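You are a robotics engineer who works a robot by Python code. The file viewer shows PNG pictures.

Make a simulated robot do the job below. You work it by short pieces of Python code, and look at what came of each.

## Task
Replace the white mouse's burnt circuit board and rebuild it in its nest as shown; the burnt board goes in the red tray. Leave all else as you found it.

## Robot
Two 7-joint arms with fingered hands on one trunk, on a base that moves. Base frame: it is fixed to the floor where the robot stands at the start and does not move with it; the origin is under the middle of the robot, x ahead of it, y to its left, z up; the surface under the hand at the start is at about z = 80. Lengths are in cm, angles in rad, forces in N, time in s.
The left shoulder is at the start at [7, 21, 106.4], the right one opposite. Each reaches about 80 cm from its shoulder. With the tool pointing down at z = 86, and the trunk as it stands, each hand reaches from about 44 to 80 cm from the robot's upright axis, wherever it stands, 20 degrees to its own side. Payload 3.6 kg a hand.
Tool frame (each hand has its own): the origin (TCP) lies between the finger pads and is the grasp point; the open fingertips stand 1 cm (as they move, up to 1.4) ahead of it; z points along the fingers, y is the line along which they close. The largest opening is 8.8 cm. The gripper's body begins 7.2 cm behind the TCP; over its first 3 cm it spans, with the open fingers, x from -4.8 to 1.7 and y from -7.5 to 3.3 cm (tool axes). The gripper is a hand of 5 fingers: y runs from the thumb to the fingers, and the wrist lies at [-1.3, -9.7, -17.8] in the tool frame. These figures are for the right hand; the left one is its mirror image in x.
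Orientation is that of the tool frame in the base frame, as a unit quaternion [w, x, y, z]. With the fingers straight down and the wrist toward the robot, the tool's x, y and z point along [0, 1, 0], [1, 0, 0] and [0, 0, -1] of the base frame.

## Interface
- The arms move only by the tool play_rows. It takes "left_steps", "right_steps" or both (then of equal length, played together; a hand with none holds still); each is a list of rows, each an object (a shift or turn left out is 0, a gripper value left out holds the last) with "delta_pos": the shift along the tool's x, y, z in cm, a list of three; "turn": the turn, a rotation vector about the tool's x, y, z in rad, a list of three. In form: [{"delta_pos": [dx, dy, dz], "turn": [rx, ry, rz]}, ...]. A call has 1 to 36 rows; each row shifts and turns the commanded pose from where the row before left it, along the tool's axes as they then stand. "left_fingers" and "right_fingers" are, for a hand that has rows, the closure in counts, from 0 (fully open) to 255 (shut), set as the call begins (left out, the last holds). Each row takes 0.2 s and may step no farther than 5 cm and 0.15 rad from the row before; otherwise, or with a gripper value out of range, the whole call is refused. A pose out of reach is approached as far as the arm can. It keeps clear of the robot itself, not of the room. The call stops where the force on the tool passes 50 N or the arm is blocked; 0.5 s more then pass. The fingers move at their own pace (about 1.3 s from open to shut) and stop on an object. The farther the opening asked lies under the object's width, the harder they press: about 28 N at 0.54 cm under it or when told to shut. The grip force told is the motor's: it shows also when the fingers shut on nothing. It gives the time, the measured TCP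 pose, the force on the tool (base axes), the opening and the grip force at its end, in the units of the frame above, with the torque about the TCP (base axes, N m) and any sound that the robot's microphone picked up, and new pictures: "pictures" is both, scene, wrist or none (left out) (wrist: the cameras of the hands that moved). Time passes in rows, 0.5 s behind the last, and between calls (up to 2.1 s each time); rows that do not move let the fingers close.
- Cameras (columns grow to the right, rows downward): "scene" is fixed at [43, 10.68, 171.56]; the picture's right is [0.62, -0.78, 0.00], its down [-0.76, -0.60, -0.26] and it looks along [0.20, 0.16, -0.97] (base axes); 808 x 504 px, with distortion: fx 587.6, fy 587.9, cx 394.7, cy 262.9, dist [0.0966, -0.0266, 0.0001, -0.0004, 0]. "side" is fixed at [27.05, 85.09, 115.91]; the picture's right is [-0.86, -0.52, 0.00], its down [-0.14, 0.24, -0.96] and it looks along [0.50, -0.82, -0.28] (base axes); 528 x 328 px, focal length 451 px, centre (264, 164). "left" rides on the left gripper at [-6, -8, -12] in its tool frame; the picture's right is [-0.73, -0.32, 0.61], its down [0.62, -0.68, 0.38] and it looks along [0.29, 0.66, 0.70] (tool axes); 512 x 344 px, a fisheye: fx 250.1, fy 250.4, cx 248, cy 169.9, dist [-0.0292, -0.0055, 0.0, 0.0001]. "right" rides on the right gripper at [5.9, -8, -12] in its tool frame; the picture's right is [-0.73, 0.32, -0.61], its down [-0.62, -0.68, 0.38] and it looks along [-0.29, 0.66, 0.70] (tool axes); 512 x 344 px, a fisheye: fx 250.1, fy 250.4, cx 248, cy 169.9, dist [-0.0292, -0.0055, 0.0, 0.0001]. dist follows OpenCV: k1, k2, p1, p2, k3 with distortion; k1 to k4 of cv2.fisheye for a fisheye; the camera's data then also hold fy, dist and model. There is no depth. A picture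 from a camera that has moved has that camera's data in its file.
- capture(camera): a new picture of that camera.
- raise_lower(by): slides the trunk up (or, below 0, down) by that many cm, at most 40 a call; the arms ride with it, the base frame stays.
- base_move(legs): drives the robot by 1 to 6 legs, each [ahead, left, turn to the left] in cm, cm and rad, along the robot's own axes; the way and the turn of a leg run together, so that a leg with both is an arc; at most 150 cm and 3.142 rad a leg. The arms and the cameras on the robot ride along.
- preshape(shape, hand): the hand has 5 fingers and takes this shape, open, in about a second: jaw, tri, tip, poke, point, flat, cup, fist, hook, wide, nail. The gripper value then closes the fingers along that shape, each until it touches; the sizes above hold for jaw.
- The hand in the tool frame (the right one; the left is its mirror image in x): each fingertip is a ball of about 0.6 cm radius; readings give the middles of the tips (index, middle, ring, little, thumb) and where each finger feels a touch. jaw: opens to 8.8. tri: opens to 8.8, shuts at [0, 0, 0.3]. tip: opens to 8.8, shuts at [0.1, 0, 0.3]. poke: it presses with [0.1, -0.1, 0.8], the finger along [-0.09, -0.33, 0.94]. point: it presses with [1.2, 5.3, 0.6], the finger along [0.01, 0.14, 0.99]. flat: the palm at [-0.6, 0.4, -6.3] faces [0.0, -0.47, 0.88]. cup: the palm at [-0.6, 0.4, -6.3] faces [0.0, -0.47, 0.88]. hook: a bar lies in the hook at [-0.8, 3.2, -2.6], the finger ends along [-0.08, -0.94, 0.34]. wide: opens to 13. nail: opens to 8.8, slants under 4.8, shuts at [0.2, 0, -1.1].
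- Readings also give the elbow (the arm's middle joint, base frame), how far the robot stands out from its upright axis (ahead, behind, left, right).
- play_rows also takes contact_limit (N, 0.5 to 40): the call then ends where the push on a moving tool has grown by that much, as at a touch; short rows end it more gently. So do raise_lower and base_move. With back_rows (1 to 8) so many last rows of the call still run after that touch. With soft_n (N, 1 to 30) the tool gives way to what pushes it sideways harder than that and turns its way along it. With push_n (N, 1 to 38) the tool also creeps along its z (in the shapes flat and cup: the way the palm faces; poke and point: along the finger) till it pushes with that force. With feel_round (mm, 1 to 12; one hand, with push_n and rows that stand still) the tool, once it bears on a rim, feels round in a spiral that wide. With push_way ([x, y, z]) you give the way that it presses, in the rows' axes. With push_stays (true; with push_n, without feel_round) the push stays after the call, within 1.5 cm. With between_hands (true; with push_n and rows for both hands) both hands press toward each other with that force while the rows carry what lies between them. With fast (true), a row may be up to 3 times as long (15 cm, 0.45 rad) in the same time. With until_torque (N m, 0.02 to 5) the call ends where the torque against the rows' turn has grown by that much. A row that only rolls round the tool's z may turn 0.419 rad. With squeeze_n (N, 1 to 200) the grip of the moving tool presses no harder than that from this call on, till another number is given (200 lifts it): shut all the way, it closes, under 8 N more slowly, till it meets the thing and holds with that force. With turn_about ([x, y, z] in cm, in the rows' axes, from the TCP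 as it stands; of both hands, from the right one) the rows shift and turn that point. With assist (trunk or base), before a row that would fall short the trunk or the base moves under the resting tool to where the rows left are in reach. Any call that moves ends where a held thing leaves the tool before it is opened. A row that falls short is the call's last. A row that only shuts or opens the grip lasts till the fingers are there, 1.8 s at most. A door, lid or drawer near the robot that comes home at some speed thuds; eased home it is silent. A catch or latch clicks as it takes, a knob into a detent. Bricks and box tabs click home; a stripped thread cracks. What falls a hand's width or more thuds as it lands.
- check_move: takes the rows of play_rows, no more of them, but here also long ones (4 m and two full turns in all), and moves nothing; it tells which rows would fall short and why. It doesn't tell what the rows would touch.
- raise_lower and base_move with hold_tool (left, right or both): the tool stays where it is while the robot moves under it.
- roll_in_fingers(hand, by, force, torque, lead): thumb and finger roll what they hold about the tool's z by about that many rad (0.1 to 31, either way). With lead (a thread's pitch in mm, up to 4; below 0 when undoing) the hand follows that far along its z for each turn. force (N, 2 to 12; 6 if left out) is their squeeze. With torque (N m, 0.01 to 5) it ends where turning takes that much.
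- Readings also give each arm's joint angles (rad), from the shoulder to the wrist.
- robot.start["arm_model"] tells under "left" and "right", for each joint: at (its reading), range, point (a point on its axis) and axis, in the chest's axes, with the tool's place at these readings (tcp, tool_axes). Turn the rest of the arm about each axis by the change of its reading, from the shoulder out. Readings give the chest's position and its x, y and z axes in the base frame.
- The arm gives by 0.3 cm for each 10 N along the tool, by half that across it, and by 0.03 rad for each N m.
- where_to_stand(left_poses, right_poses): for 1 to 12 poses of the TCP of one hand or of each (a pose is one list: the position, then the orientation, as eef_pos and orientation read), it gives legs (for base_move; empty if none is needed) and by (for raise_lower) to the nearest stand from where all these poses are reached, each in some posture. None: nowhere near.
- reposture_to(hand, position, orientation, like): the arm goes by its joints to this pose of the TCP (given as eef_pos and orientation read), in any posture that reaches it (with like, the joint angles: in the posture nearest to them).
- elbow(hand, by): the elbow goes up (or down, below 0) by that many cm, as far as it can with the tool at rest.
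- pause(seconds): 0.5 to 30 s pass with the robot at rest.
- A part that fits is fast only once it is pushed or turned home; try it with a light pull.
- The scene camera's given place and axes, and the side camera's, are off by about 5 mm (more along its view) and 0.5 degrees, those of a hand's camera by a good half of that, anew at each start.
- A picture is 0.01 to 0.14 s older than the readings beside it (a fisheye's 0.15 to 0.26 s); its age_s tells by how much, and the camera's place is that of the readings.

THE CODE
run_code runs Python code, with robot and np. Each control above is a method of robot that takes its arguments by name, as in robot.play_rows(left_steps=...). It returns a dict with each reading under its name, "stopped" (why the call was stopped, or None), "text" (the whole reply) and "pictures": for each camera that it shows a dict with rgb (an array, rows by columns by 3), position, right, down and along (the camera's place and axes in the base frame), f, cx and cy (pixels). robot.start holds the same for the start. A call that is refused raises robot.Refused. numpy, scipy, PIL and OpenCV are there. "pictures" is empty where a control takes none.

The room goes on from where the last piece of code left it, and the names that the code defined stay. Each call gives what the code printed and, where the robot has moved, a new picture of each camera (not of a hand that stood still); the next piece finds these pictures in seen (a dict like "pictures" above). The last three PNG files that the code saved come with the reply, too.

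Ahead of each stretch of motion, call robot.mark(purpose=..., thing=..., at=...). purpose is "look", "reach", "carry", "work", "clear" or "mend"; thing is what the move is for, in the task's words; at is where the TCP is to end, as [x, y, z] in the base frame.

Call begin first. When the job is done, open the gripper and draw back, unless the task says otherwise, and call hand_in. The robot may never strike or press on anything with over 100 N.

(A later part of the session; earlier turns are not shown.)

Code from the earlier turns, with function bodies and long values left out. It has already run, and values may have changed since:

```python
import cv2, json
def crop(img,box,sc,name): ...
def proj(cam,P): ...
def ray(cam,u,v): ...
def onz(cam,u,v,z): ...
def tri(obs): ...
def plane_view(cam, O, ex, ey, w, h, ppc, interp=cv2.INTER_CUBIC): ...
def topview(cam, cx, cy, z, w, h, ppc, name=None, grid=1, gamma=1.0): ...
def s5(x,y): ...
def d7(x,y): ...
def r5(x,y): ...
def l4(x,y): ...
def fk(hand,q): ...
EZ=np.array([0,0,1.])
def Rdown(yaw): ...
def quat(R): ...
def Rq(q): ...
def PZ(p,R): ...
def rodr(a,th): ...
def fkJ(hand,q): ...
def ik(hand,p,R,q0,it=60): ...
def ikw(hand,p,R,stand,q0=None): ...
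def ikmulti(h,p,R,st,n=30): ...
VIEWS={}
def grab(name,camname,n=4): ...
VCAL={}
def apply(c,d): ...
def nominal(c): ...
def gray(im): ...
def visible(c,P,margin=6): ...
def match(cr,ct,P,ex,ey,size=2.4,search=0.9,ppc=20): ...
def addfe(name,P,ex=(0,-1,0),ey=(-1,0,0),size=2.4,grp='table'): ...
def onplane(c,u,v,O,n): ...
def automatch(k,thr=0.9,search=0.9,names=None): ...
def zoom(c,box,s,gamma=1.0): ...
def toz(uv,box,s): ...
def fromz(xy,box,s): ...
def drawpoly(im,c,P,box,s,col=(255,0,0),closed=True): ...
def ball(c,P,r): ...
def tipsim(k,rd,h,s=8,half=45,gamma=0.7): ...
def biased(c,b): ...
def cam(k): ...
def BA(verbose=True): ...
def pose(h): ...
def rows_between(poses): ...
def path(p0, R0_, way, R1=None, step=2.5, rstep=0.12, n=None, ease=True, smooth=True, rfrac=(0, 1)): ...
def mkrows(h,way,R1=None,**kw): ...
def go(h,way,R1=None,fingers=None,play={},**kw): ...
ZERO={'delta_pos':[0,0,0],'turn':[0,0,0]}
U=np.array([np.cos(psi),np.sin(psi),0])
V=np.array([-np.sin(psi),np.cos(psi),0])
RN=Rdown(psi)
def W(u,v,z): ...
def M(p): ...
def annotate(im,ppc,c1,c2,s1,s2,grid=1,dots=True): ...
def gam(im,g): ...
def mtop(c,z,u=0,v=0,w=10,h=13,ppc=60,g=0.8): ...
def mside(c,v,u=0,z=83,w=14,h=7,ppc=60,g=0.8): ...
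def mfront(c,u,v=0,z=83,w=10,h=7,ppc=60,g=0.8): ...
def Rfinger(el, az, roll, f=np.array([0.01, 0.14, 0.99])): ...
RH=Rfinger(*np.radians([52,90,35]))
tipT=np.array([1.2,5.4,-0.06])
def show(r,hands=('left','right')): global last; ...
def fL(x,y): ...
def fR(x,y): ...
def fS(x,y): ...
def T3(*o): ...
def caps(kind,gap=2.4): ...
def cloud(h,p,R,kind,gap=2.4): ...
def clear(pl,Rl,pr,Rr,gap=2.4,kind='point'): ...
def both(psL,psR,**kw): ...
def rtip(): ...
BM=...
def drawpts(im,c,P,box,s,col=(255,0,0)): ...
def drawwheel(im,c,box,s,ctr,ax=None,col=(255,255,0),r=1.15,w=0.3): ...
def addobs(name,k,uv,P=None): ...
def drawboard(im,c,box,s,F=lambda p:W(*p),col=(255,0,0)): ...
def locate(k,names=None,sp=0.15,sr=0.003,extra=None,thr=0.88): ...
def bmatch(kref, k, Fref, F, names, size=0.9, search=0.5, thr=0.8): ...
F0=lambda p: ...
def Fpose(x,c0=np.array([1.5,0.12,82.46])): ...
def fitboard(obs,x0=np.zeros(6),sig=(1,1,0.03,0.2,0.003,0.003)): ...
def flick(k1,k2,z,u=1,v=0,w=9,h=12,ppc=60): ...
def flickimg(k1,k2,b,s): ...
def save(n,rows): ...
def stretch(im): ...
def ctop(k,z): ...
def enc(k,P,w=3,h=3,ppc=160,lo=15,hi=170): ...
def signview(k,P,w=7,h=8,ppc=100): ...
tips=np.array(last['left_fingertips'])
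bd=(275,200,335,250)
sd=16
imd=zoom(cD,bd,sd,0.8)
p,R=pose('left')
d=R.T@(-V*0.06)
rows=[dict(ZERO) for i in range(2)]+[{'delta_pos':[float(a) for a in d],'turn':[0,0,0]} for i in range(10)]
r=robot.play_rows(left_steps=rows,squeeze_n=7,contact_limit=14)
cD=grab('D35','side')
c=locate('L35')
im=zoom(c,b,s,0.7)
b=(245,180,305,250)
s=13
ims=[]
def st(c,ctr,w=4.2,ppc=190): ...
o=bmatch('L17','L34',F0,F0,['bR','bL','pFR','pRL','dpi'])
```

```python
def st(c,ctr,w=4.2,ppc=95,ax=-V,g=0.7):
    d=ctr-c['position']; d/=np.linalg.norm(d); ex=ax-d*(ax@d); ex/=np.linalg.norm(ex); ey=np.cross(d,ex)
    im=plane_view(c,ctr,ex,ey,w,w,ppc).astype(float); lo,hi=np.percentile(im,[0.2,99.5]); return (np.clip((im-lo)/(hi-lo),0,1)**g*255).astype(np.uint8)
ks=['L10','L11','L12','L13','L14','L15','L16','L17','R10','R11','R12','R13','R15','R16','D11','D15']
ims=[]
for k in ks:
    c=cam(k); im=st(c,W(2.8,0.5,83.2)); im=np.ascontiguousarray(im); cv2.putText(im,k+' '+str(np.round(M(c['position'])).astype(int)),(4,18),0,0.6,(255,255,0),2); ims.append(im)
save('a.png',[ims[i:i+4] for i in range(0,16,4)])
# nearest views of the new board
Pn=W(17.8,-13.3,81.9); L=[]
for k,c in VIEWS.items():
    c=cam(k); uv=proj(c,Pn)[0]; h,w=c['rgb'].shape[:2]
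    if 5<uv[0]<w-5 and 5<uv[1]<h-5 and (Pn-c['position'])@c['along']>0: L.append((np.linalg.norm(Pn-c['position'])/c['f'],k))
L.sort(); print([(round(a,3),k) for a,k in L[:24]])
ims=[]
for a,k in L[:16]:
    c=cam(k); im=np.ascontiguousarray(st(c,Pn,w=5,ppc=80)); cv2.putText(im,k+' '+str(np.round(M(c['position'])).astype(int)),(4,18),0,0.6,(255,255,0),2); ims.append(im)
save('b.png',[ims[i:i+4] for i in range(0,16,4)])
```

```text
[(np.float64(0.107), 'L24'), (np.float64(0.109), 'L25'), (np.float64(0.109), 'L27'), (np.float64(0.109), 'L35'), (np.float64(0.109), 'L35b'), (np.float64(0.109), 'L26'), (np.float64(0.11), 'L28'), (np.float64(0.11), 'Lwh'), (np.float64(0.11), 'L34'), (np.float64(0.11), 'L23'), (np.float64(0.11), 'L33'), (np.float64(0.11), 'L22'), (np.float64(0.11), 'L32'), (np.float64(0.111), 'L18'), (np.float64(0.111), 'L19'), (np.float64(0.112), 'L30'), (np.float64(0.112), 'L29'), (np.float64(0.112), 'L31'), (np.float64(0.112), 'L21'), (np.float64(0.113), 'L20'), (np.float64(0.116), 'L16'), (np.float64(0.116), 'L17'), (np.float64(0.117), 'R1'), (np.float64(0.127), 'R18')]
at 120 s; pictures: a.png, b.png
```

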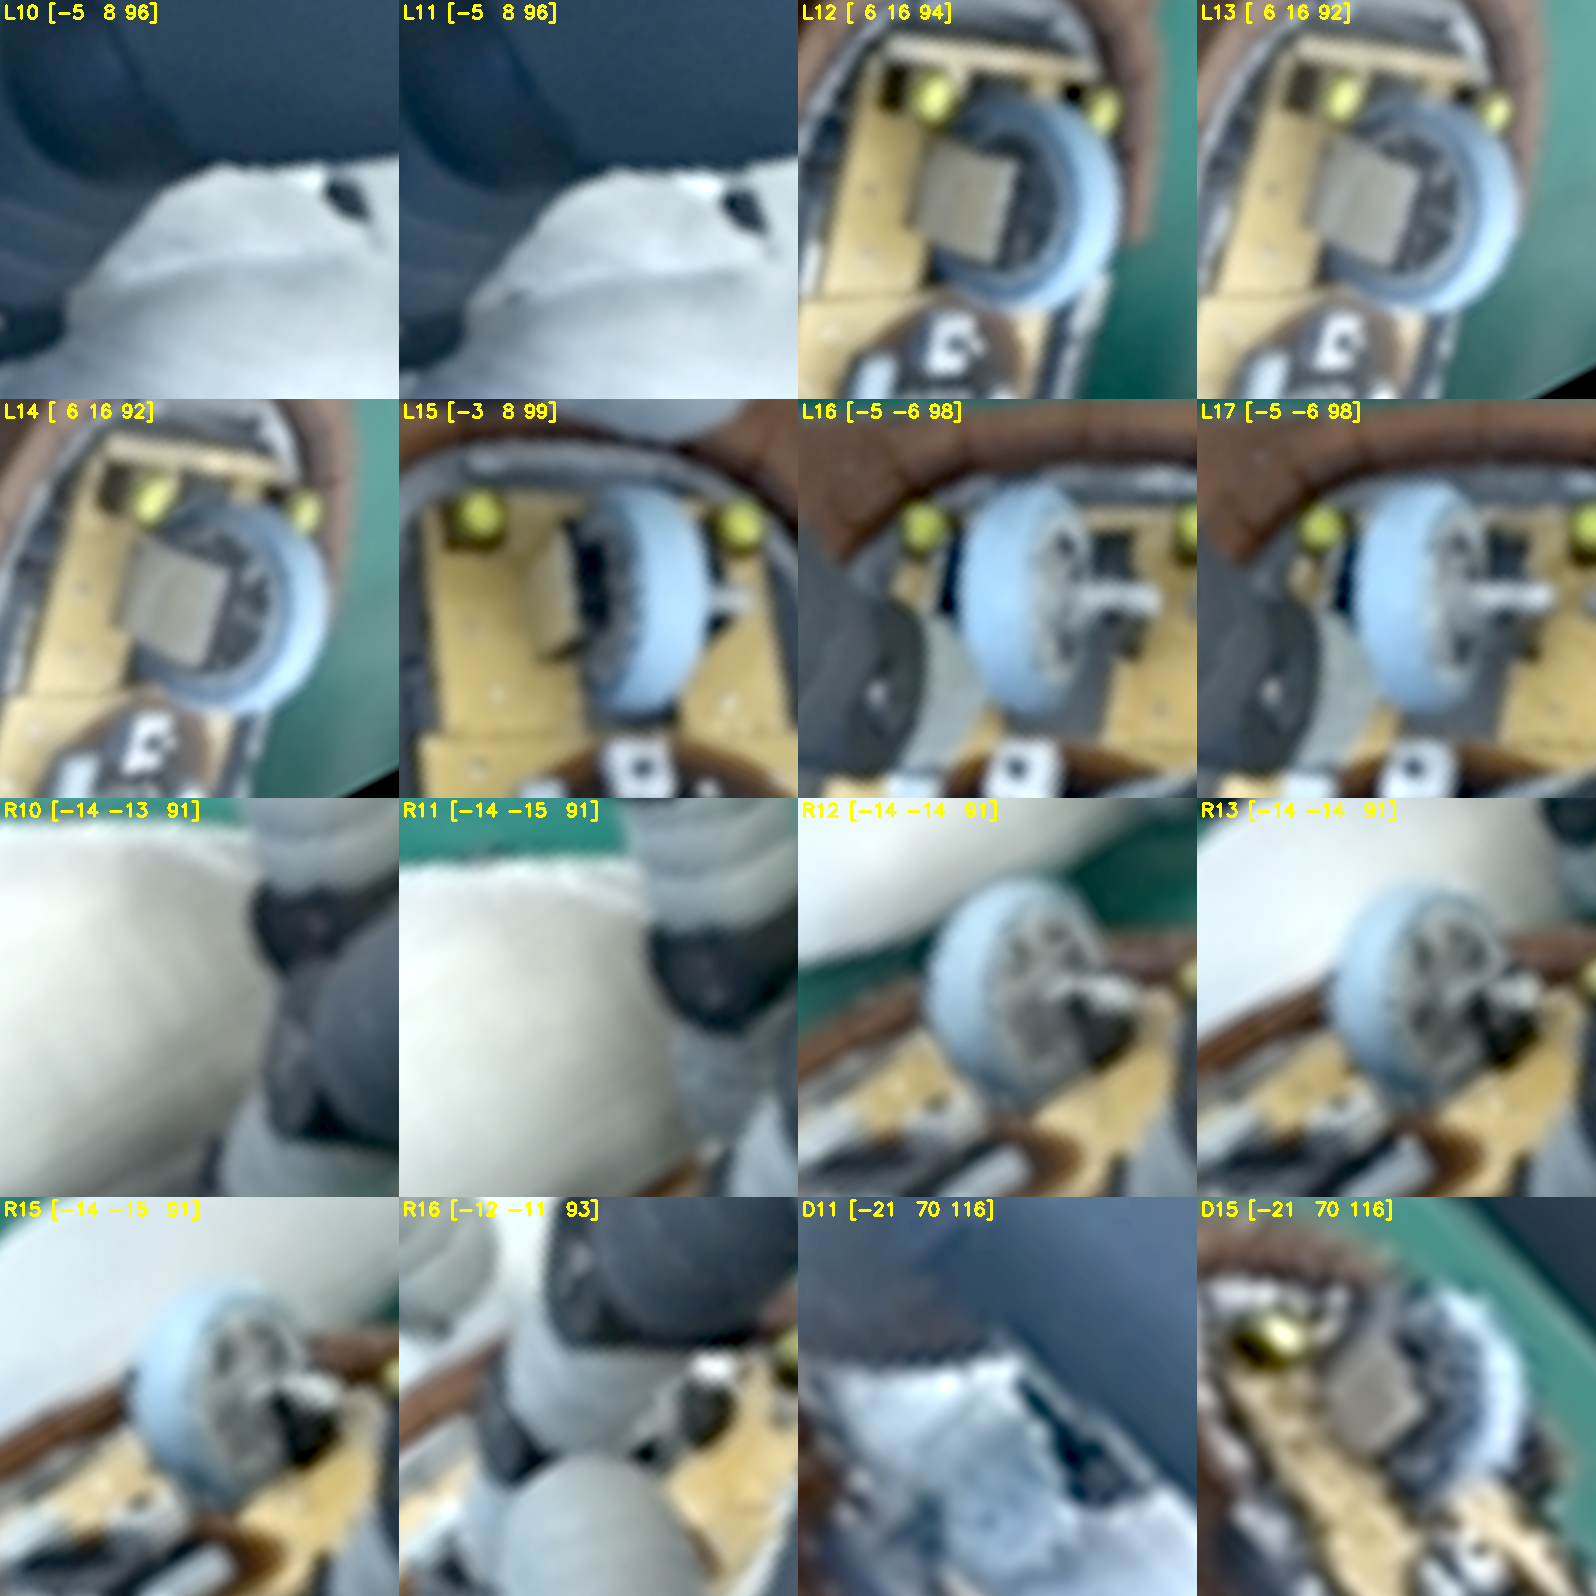

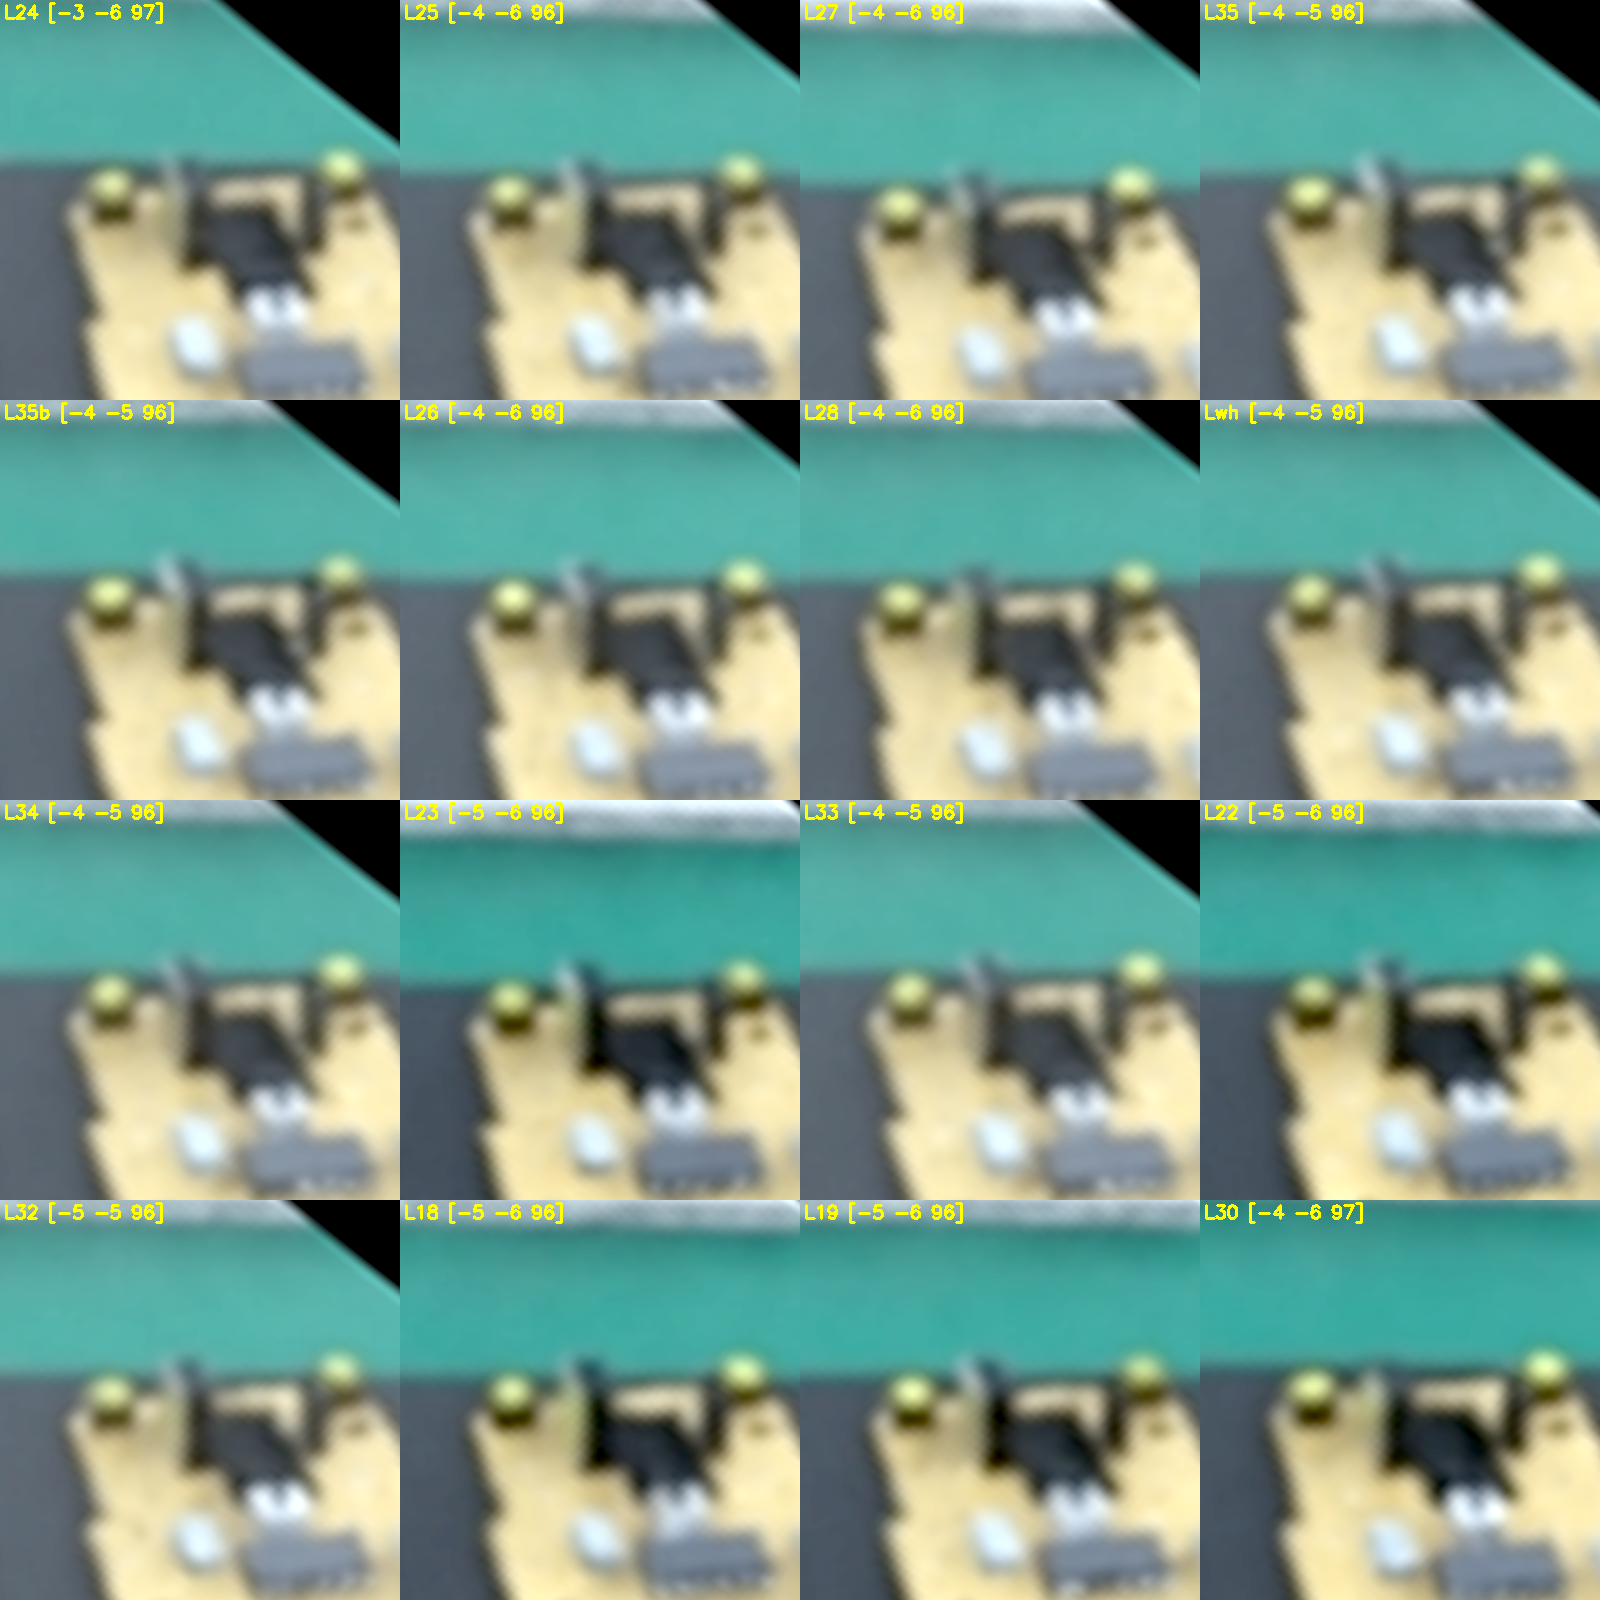

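```python
ks=['L17','L18','Lwh','L19','L20','L21','L22','L23','L24','L25','L26','L27','L28','L29','L30','L31','L32','L33']
ims=[]
for k in ks:
    if k not in VCAL:
        try: locate(k)
        except Exception as e: print(k,e)
    c=cam(k); im=np.ascontiguousarray(gam(plane_view(c,W(2.3,-1.0,82.46),-V,-U,5,7.4,60),0.7))
    for p in ['bR','pFR','dpi']:
        q=onz(c,proj(c,W(*BM[p]))[0],82.46); m=M(np.ravel(q)); cv2.drawMarker(im,(int(150-(m[1]+1)*60),int(222-(m[0]-2.3)*60)),(255,0,0),0,8,1)
    for yy in (52,): cv2.line(im,(0,yy),(300,yy),(0,255,255),1)
    cv2.putText(im,k+' %.2f'%M(c['tcp'])[2],(4,18),0,0.6,(255,255,0),2); ims.append(im)
save('a.png',[ims[i:i+6] for i in range(0,18,6)])
```

```text
Traceback (most recent call last):
  File "code71", line 9, in <module>
    q=onz(c,proj(c,W(*BM[p]))[0],82.46); m=M(np.ravel(q)); cv2.drawMarker(im,(int(150-(m[1]+1)*60),int(222-(m[0]-2.3)*60)),(255,0,0),0,8,1)
TypeError: onz() missing 1 required positional argument: 'z'
at 120 s; pictures: none, as the robot has not moved
```

```python
ims=[]
for k in ks:
    if k not in VCAL:
        try: locate(k)
        except Exception as e: print(k,e)
    c=cam(k); im=np.ascontiguousarray(gam(plane_view(c,W(2.3,-1.0,82.46),-V,-U,5,7.4,60),0.7))
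    for p in ['bR','pFR','dpi']:
        P=W(*BM[p]); o=c['position']; q=o+(P-o)*(82.46-o[2])/(P[2]-o[2]); m=M(q); cv2.drawMarker(im,(int(150-(m[1]+1)*60),int(222-(m[0]-2.3)*60)),(255,0,0),0,8,1)
    cv2.line(im,(100,52),(200,52),(0,255,255),1)
    cv2.putText(im,k+' %.2f'%M(c['tcp'])[2],(4,18),0,0.6,(255,255,0),2); ims.append(im)
save('a.png',[ims[i:i+6] for i in range(0,18,6)])
```

```text
L23 16 med 0.10 corr [ 0.008 -0.058  0.029  0.001 -0.002  0.001] sd [0.02 0.03 0.02] tcp M [ 2.77 -0.28 83.74]
L26 15 med 0.09 corr [ 0.031 -0.033  0.037  0.    -0.002  0.003] sd [0.02 0.03 0.02] tcp M [ 2.97  0.14 83.96]
L27 15 med 0.10 corr [ 0.062 -0.179  0.125  0.    -0.001  0.002] sd [0.02 0.03 0.02] tcp M [2.950e+00 3.000e-02 8.396e+01]
L28 15 med 0.10 corr [ 0.056 -0.168  0.066  0.    -0.     0.002] sd [0.02 0.03 0.02] tcp M [ 2.93  0.12 84.01]
L29 17 med 0.14 corr [-0.019 -0.025  0.022  0.001  0.     0.004] sd [0.02 0.03 0.02] tcp M [ 3.    0.16 85.1 ]
L33 15 med 0.12 corr [ 0.046 -0.063 -0.098 -0.    -0.002  0.002] sd [0.02 0.03 0.03] tcp M [ 3.05  0.9  83.87]
at 120 s; pictures: a.png
```

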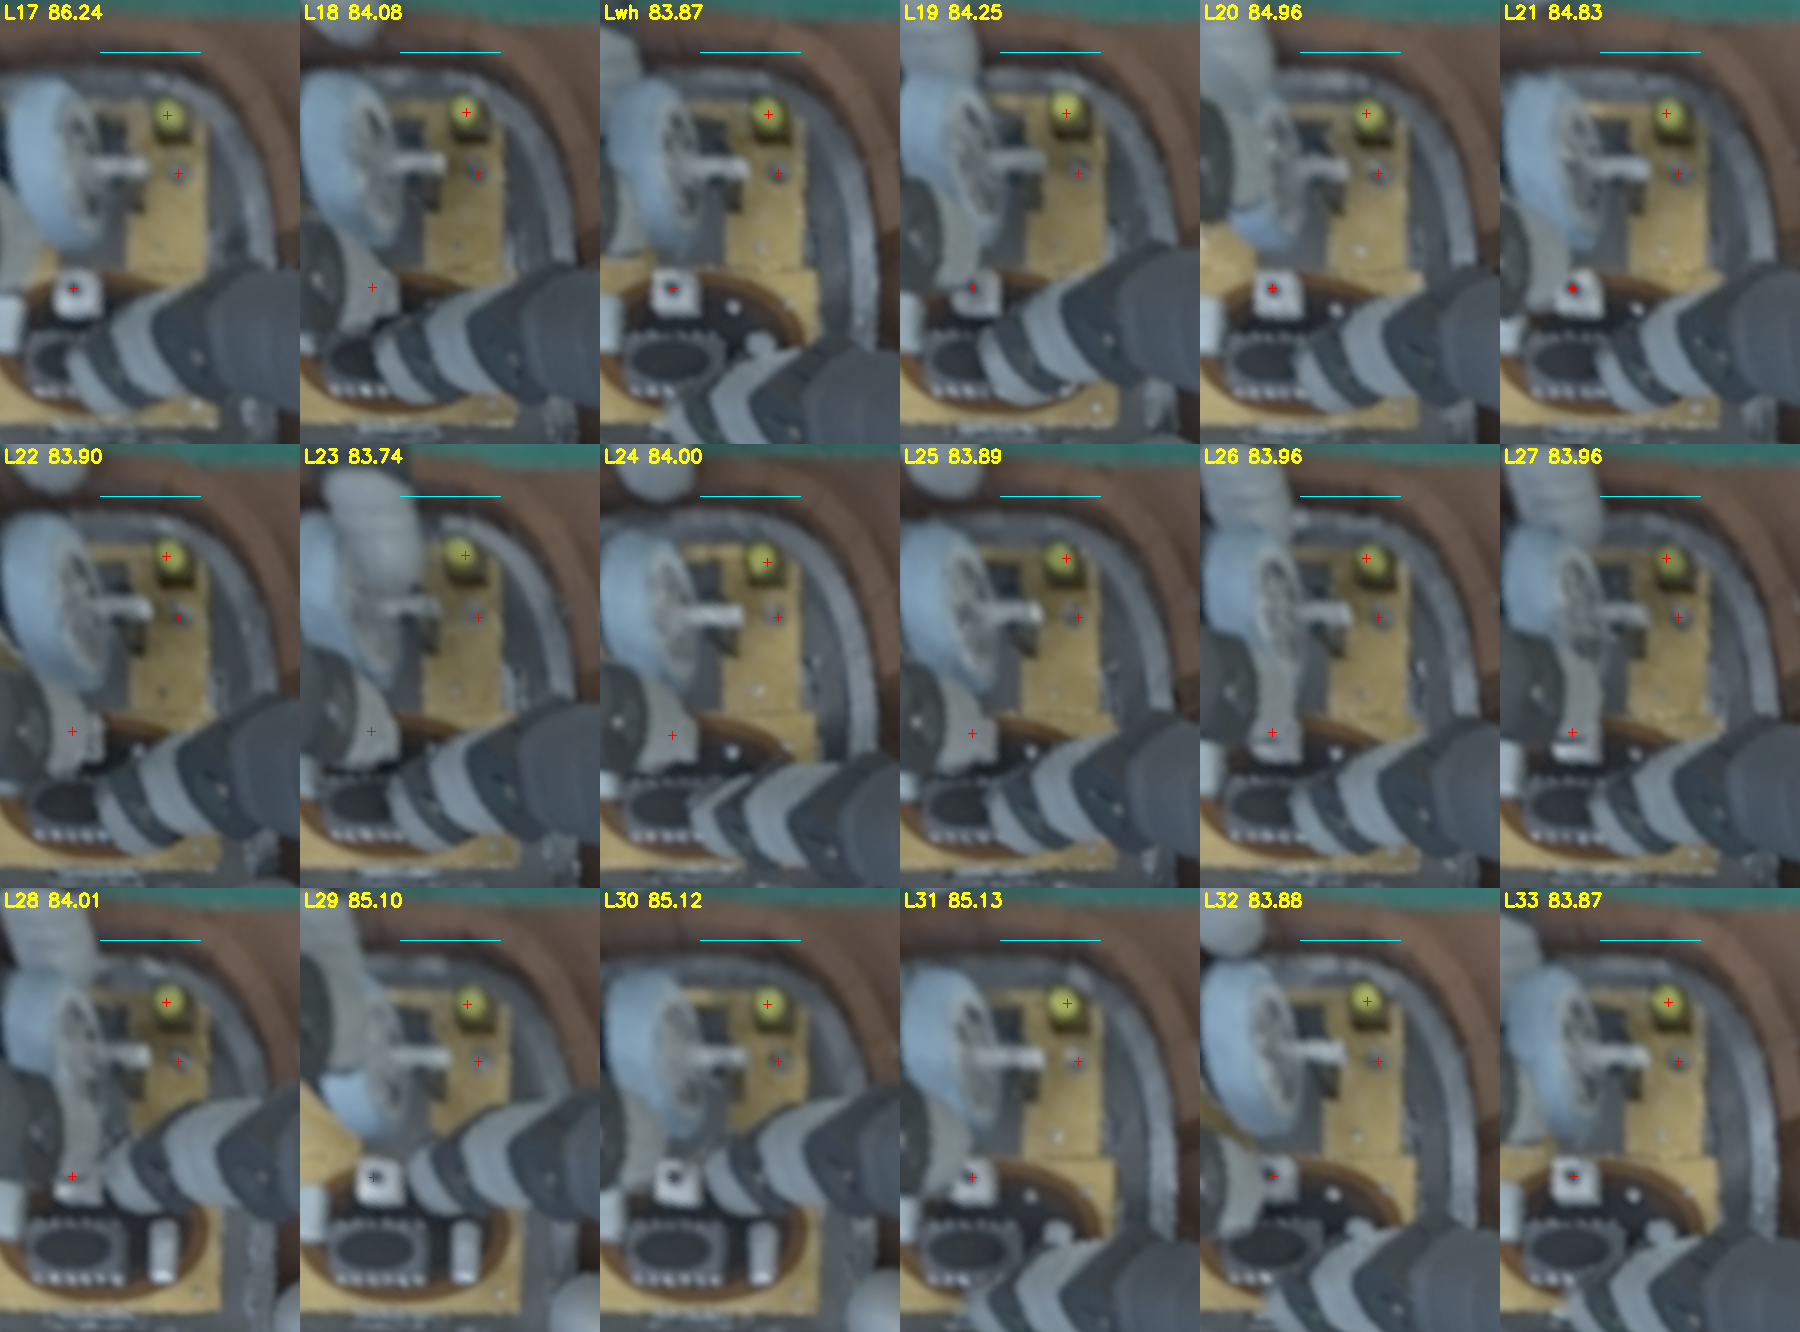

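```python
print('tipT',tipT); print(RN.round(3),RH.round(3)); print(M(rtip()))
def drawbat(im,c,box,s,u=-2.25,z=82.5,r=0.7,v0=-2.3,v1=2.6):
    t=np.linspace(0,2*np.pi,30)
    for v in (v0,0,v1): drawpoly(im,c,[W(u+r*np.cos(a),v,z+r*np.sin(a)) for a in t],box,s,(255,255,0))
    drawpoly(im,c,[W(u,v0,z+r),W(u,v1,z+r)],box,s,(255,0,255),False)
ims=[]
for k in ['L35b','L15','L13','R15','D35']:
    c=cam(k); uv=proj(c,W(-2.25,0,82.5))[0]; hw=int(4*c['f']/np.linalg.norm(W(-2.25,0,82.5)-c['position'])); box=(int(uv[0])-hw,int(uv[1])-hw,int(uv[0])+hw,int(uv[1])+hw); s=300/hw
    im=zoom(c,box,s,0.8); drawbat(im,c,box,s); ims.append(im)
save('a.png',[ims[:3],ims[3:]])
cS=cam('S34'); cD=cam('D34')
save('b.png',[[zoom(cS,(215,25,345,140),7),zoom(cD,(0,270,130,328),7)]])
```

```text
tipT [ 1.2   5.4  -0.06]
[[-0.12   0.993 -0.   ]
 [ 0.993  0.12  -0.   ]
 [ 0.     0.    -1.   ]] [[-0.649  0.741 -0.173]
 [ 0.578  0.627  0.523]
 [ 0.496  0.239 -0.835]]
[-1.14678476 -0.39951226 83.1352902 ]
at 120 s; pictures: a.png, b.png
```

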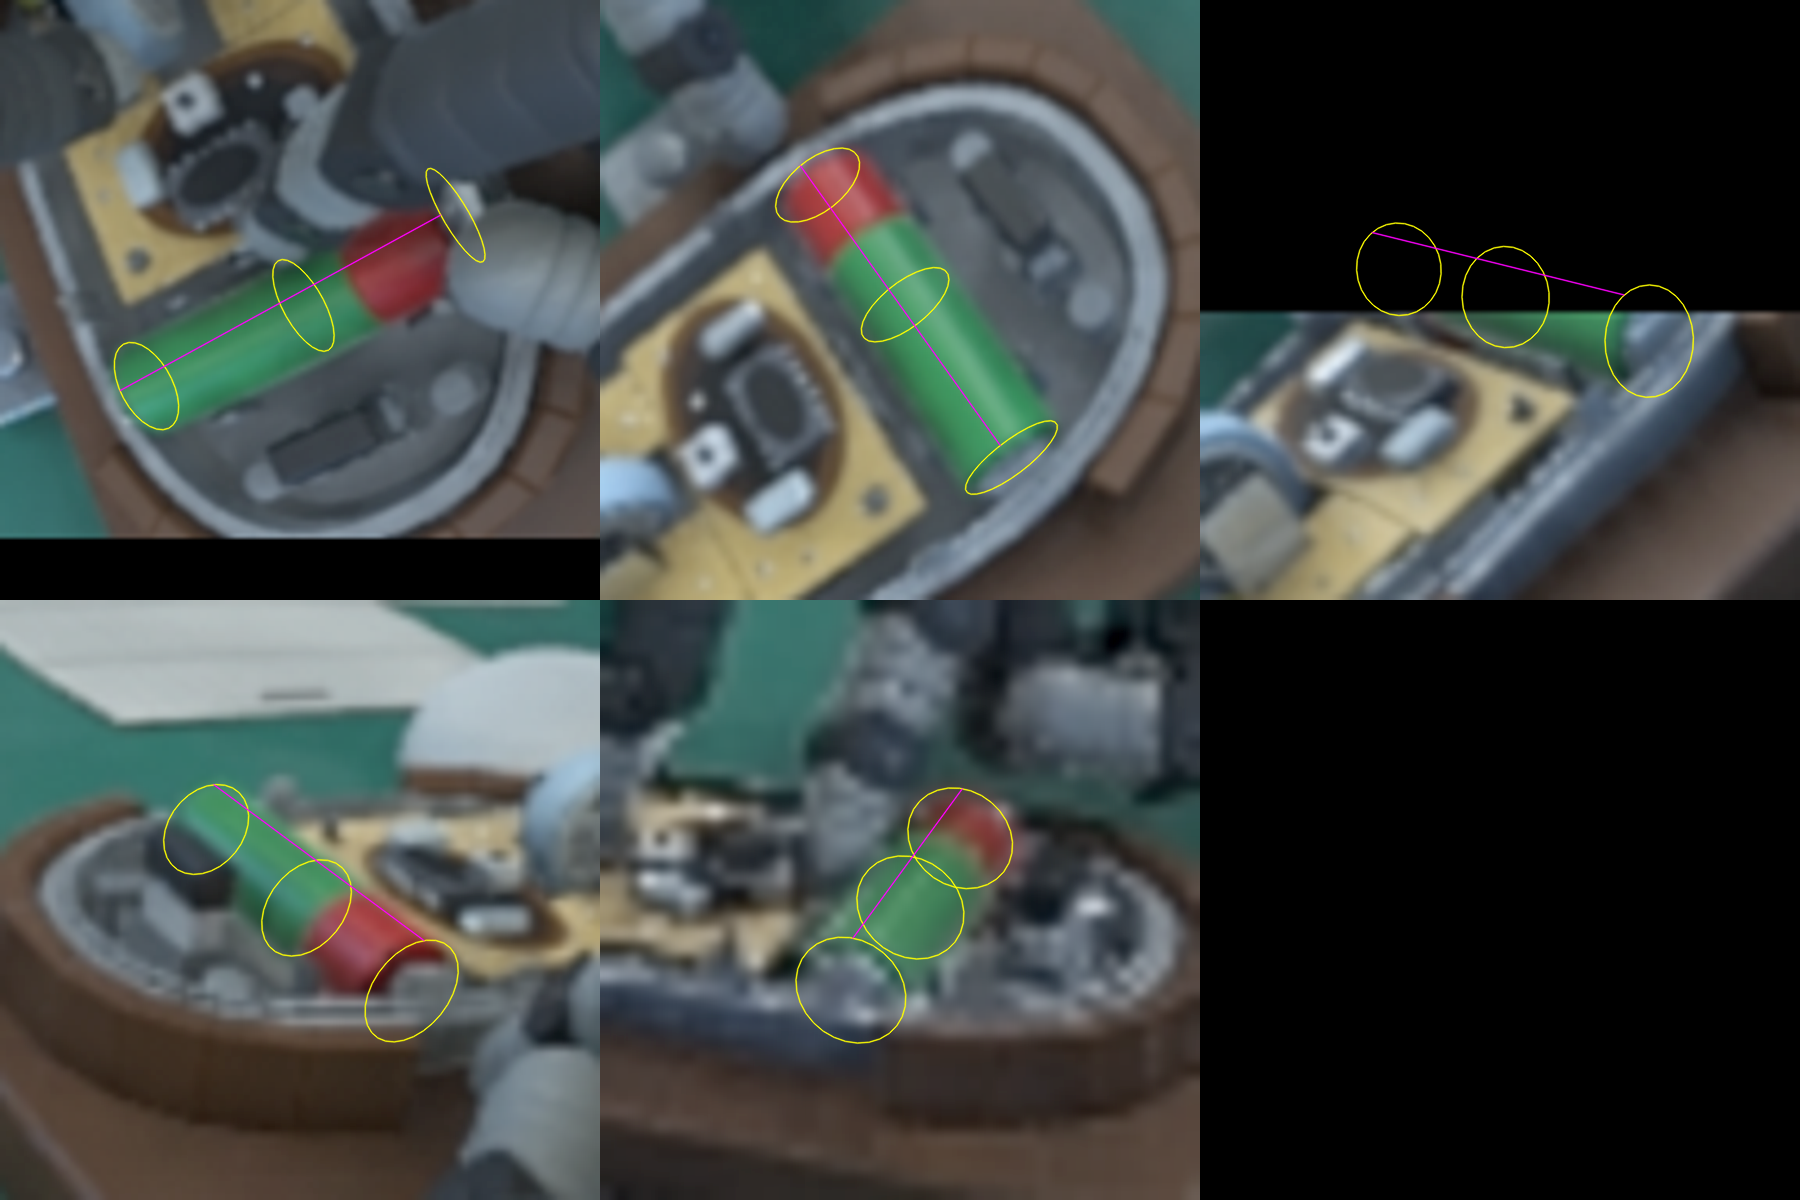

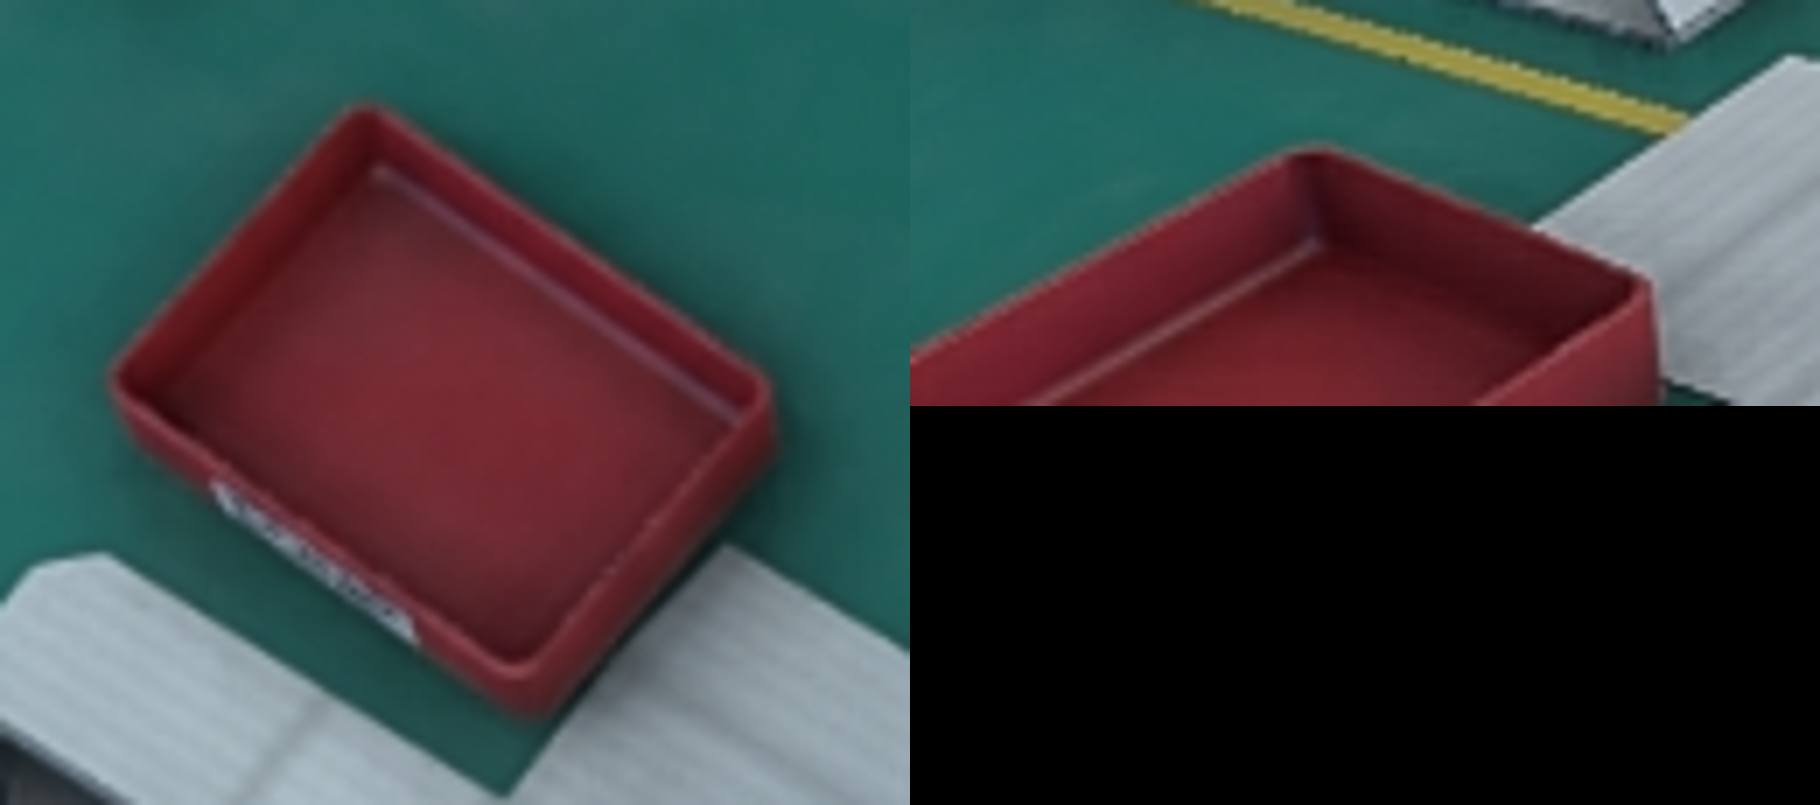

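```python
def tri2(obs):
    A=np.zeros((3,3));bb=np.zeros(3)
    for c,(u,v) in obs:
        d=ray(c,u,v); d=d/np.linalg.norm(d); Q=np.eye(3)-np.outer(d,d); A+=Q; bb+=Q@c['position']
    P=np.linalg.solve(A,bb); return P,[float(np.linalg.norm(proj(c,P)[0]-uv).round(2)) for c,uv in obs]
print(tri2([(cS,(324.5,79.5)),(cD,(57.4,290.6))])); print(tri2([(cS,(288.8,121.6)),(cD,(104.9,309.8))])); print(tri2([(cS,(320.5,85.5)),(cD,(57.6,304.1))]))
TR=[onz(cS,u,v,83.3) for u,v in [(324.5,79.5),(288.8,121.6),(230.5,78.8),(266.6,39.2)]]; print(np.round(TR,1),np.mean(TR,0))
for yaw in (0.12,-0.2,-0.5):
  for P in ([75.5,60,81.6],):
    rows=mkrows('left',[pose('left')[0]+[0,0,8],np.array(P)+[0,0,8],np.array(P)],Rdown(yaw),step=4.5)
    r=robot.check_move(left_steps=rows); print(yaw,len(rows),r['text'][:600])
```

```text
(array([78.94692007, 53.5636854 , 82.50869203]), [0.65, 0.78])
(array([69.46580306, 53.30251064, 82.55052911]), [0.63, 0.81])
(array([78.31955607, 54.15662015, 80.93349533]), [0.42, 0.51])
[[78.7 53.3 83.3]
 [69.2 52.9 83.3]
 [69.  65.3 83.3]
 [78.3 65.6 83.3]] [73.79065572 59.26681298 83.3       ]
0.12 16 every row is in reach
left fingertips at the last pose, as now bent (base frame): [[76.6, 59.5, 81.1], [75.7, 60.3, 86.2], [75.5, 61.7, 86.8], [75.2, 62.6, 87.2], [74.8, 59.4, 81.2]]
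-0.2 16 every row is in reach
left fingertips at the last pose, as now bent (base frame): [[76.6, 59.3, 81.2], [76.0, 60.3, 86.3], [76.2, 61.7, 86.8], [76.2, 62.7, 87.2], [74.8, 59.8, 81.2]]
-0.5 16 every row is in reach
left fingertips at the last pose, as now bent (base frame): [[76.5, 59.2, 81.2], [76.2, 60.3, 86.3], [76.8, 61.6, 86.8], [77.1, 62.5, 87.2], [75.0, 60.1, 81.2]]
at 120 s; pictures: scene, side
```

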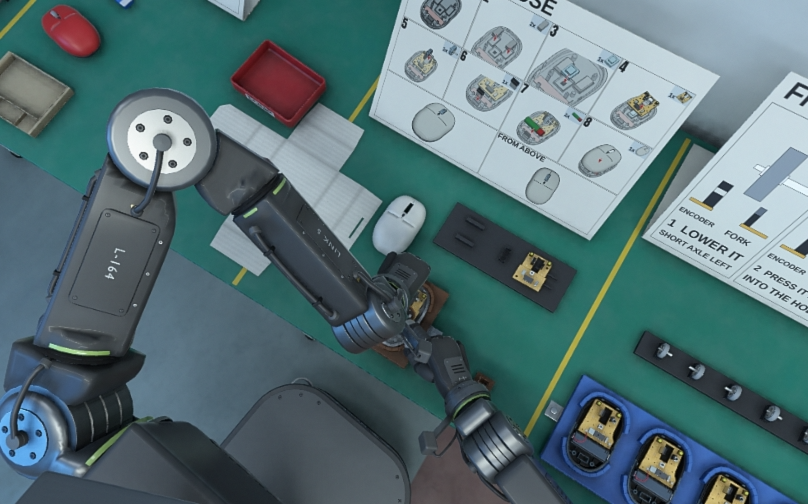

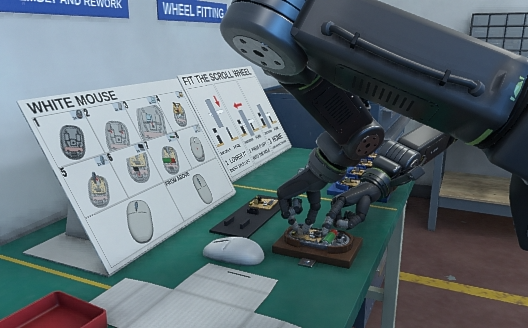

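```python
pL,RLc=pose('left'); pR,RRc=pose('right')
robot.mark(purpose='reach',thing='burnt circuit board',at=[float(a) for a in W(3.0,1.0,83.9)])
psL=path(pL,RLc,[pL+0.25*V],n=3)
psR=path(pR,RRc,[pR+2.0*EZ-0.3*U,pR+2.9*EZ-0.4*U,pR+2.9*EZ-1.5*U+0.1*V],n=9)
r=both(psL,psR,left_fingers=200,squeeze_n=28)
print(r['left_fingertips'],r['right_fingertips'],M(rtip()))
cL=grab('L36','left'); cD=grab('D36','side'); c=locate('L36')
b=(205,150,365,320); s=5.5
im=zoom(c,b,s,0.7); drawboard(im,c,b,s); drawbat(im,c,b,s); drawpoly(im,c,ball(c,rtip(),0.55),b,s,(0,255,255))
bd=(275,200,355,255); imd=zoom(cD,bd,11,0.8); drawpoly(imd,cam('D36'),ball(cam('D36'),rtip(),0.55),bd,11,(0,255,255))
save('a.png',[[im,imd]])
```

```text
t 122.2 stopped: None
  left [59.15, 20.08, 83.82] M [ 3.23  0.88 83.82] [-0.015, 0.662, 0.75, -0.014] F [-2.6, 1.4, 0.0] T [-0.01, 0.0, -0.02] gap 1.65 grip 0.2 q [2.025, 0.33, -2.171, 2.182, 1.08, -1.216, 2.101]
  right [50.93, 14.22, 83.03] M [-5.63 -3.95 83.03] [-0.189, 0.374, 0.881, 0.218] F [0.1, 0.2, 0.3] T [0.02, 0.01, -0.02] gap 8.05 grip 0.1 q [1.161, 1.021, -1.583, 2.37, -2.293, 0.478, -2.157]
  | left_touch: [-, -, -, -, [-0.06, -1.18, 0.2]]
[[-0.07, 1.13, 0.33], [0.74, -0.23, -4.89], [2.12, -0.33, -5.51], [3.14, -0.51, -5.9], [0.07, -1.53, 0.25]] [[1.13, 5.24, -0.03], [-0.77, -0.61, -4.73], [-2.1, -0.75, -5.31], [-3.04, -0.72, -5.56], [1.5, 2.59, -2.35]] [-1.99887727 -0.39318905 85.11214367]
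L36 15 med 0.11 corr [ 0.063 -0.121 -0.003  0.002 -0.001  0.003] sd [0.02 0.03 0.02] tcp M [ 3.28  0.75 83.82]
at 122 s; pictures: scene, right, left, side, a.png
```

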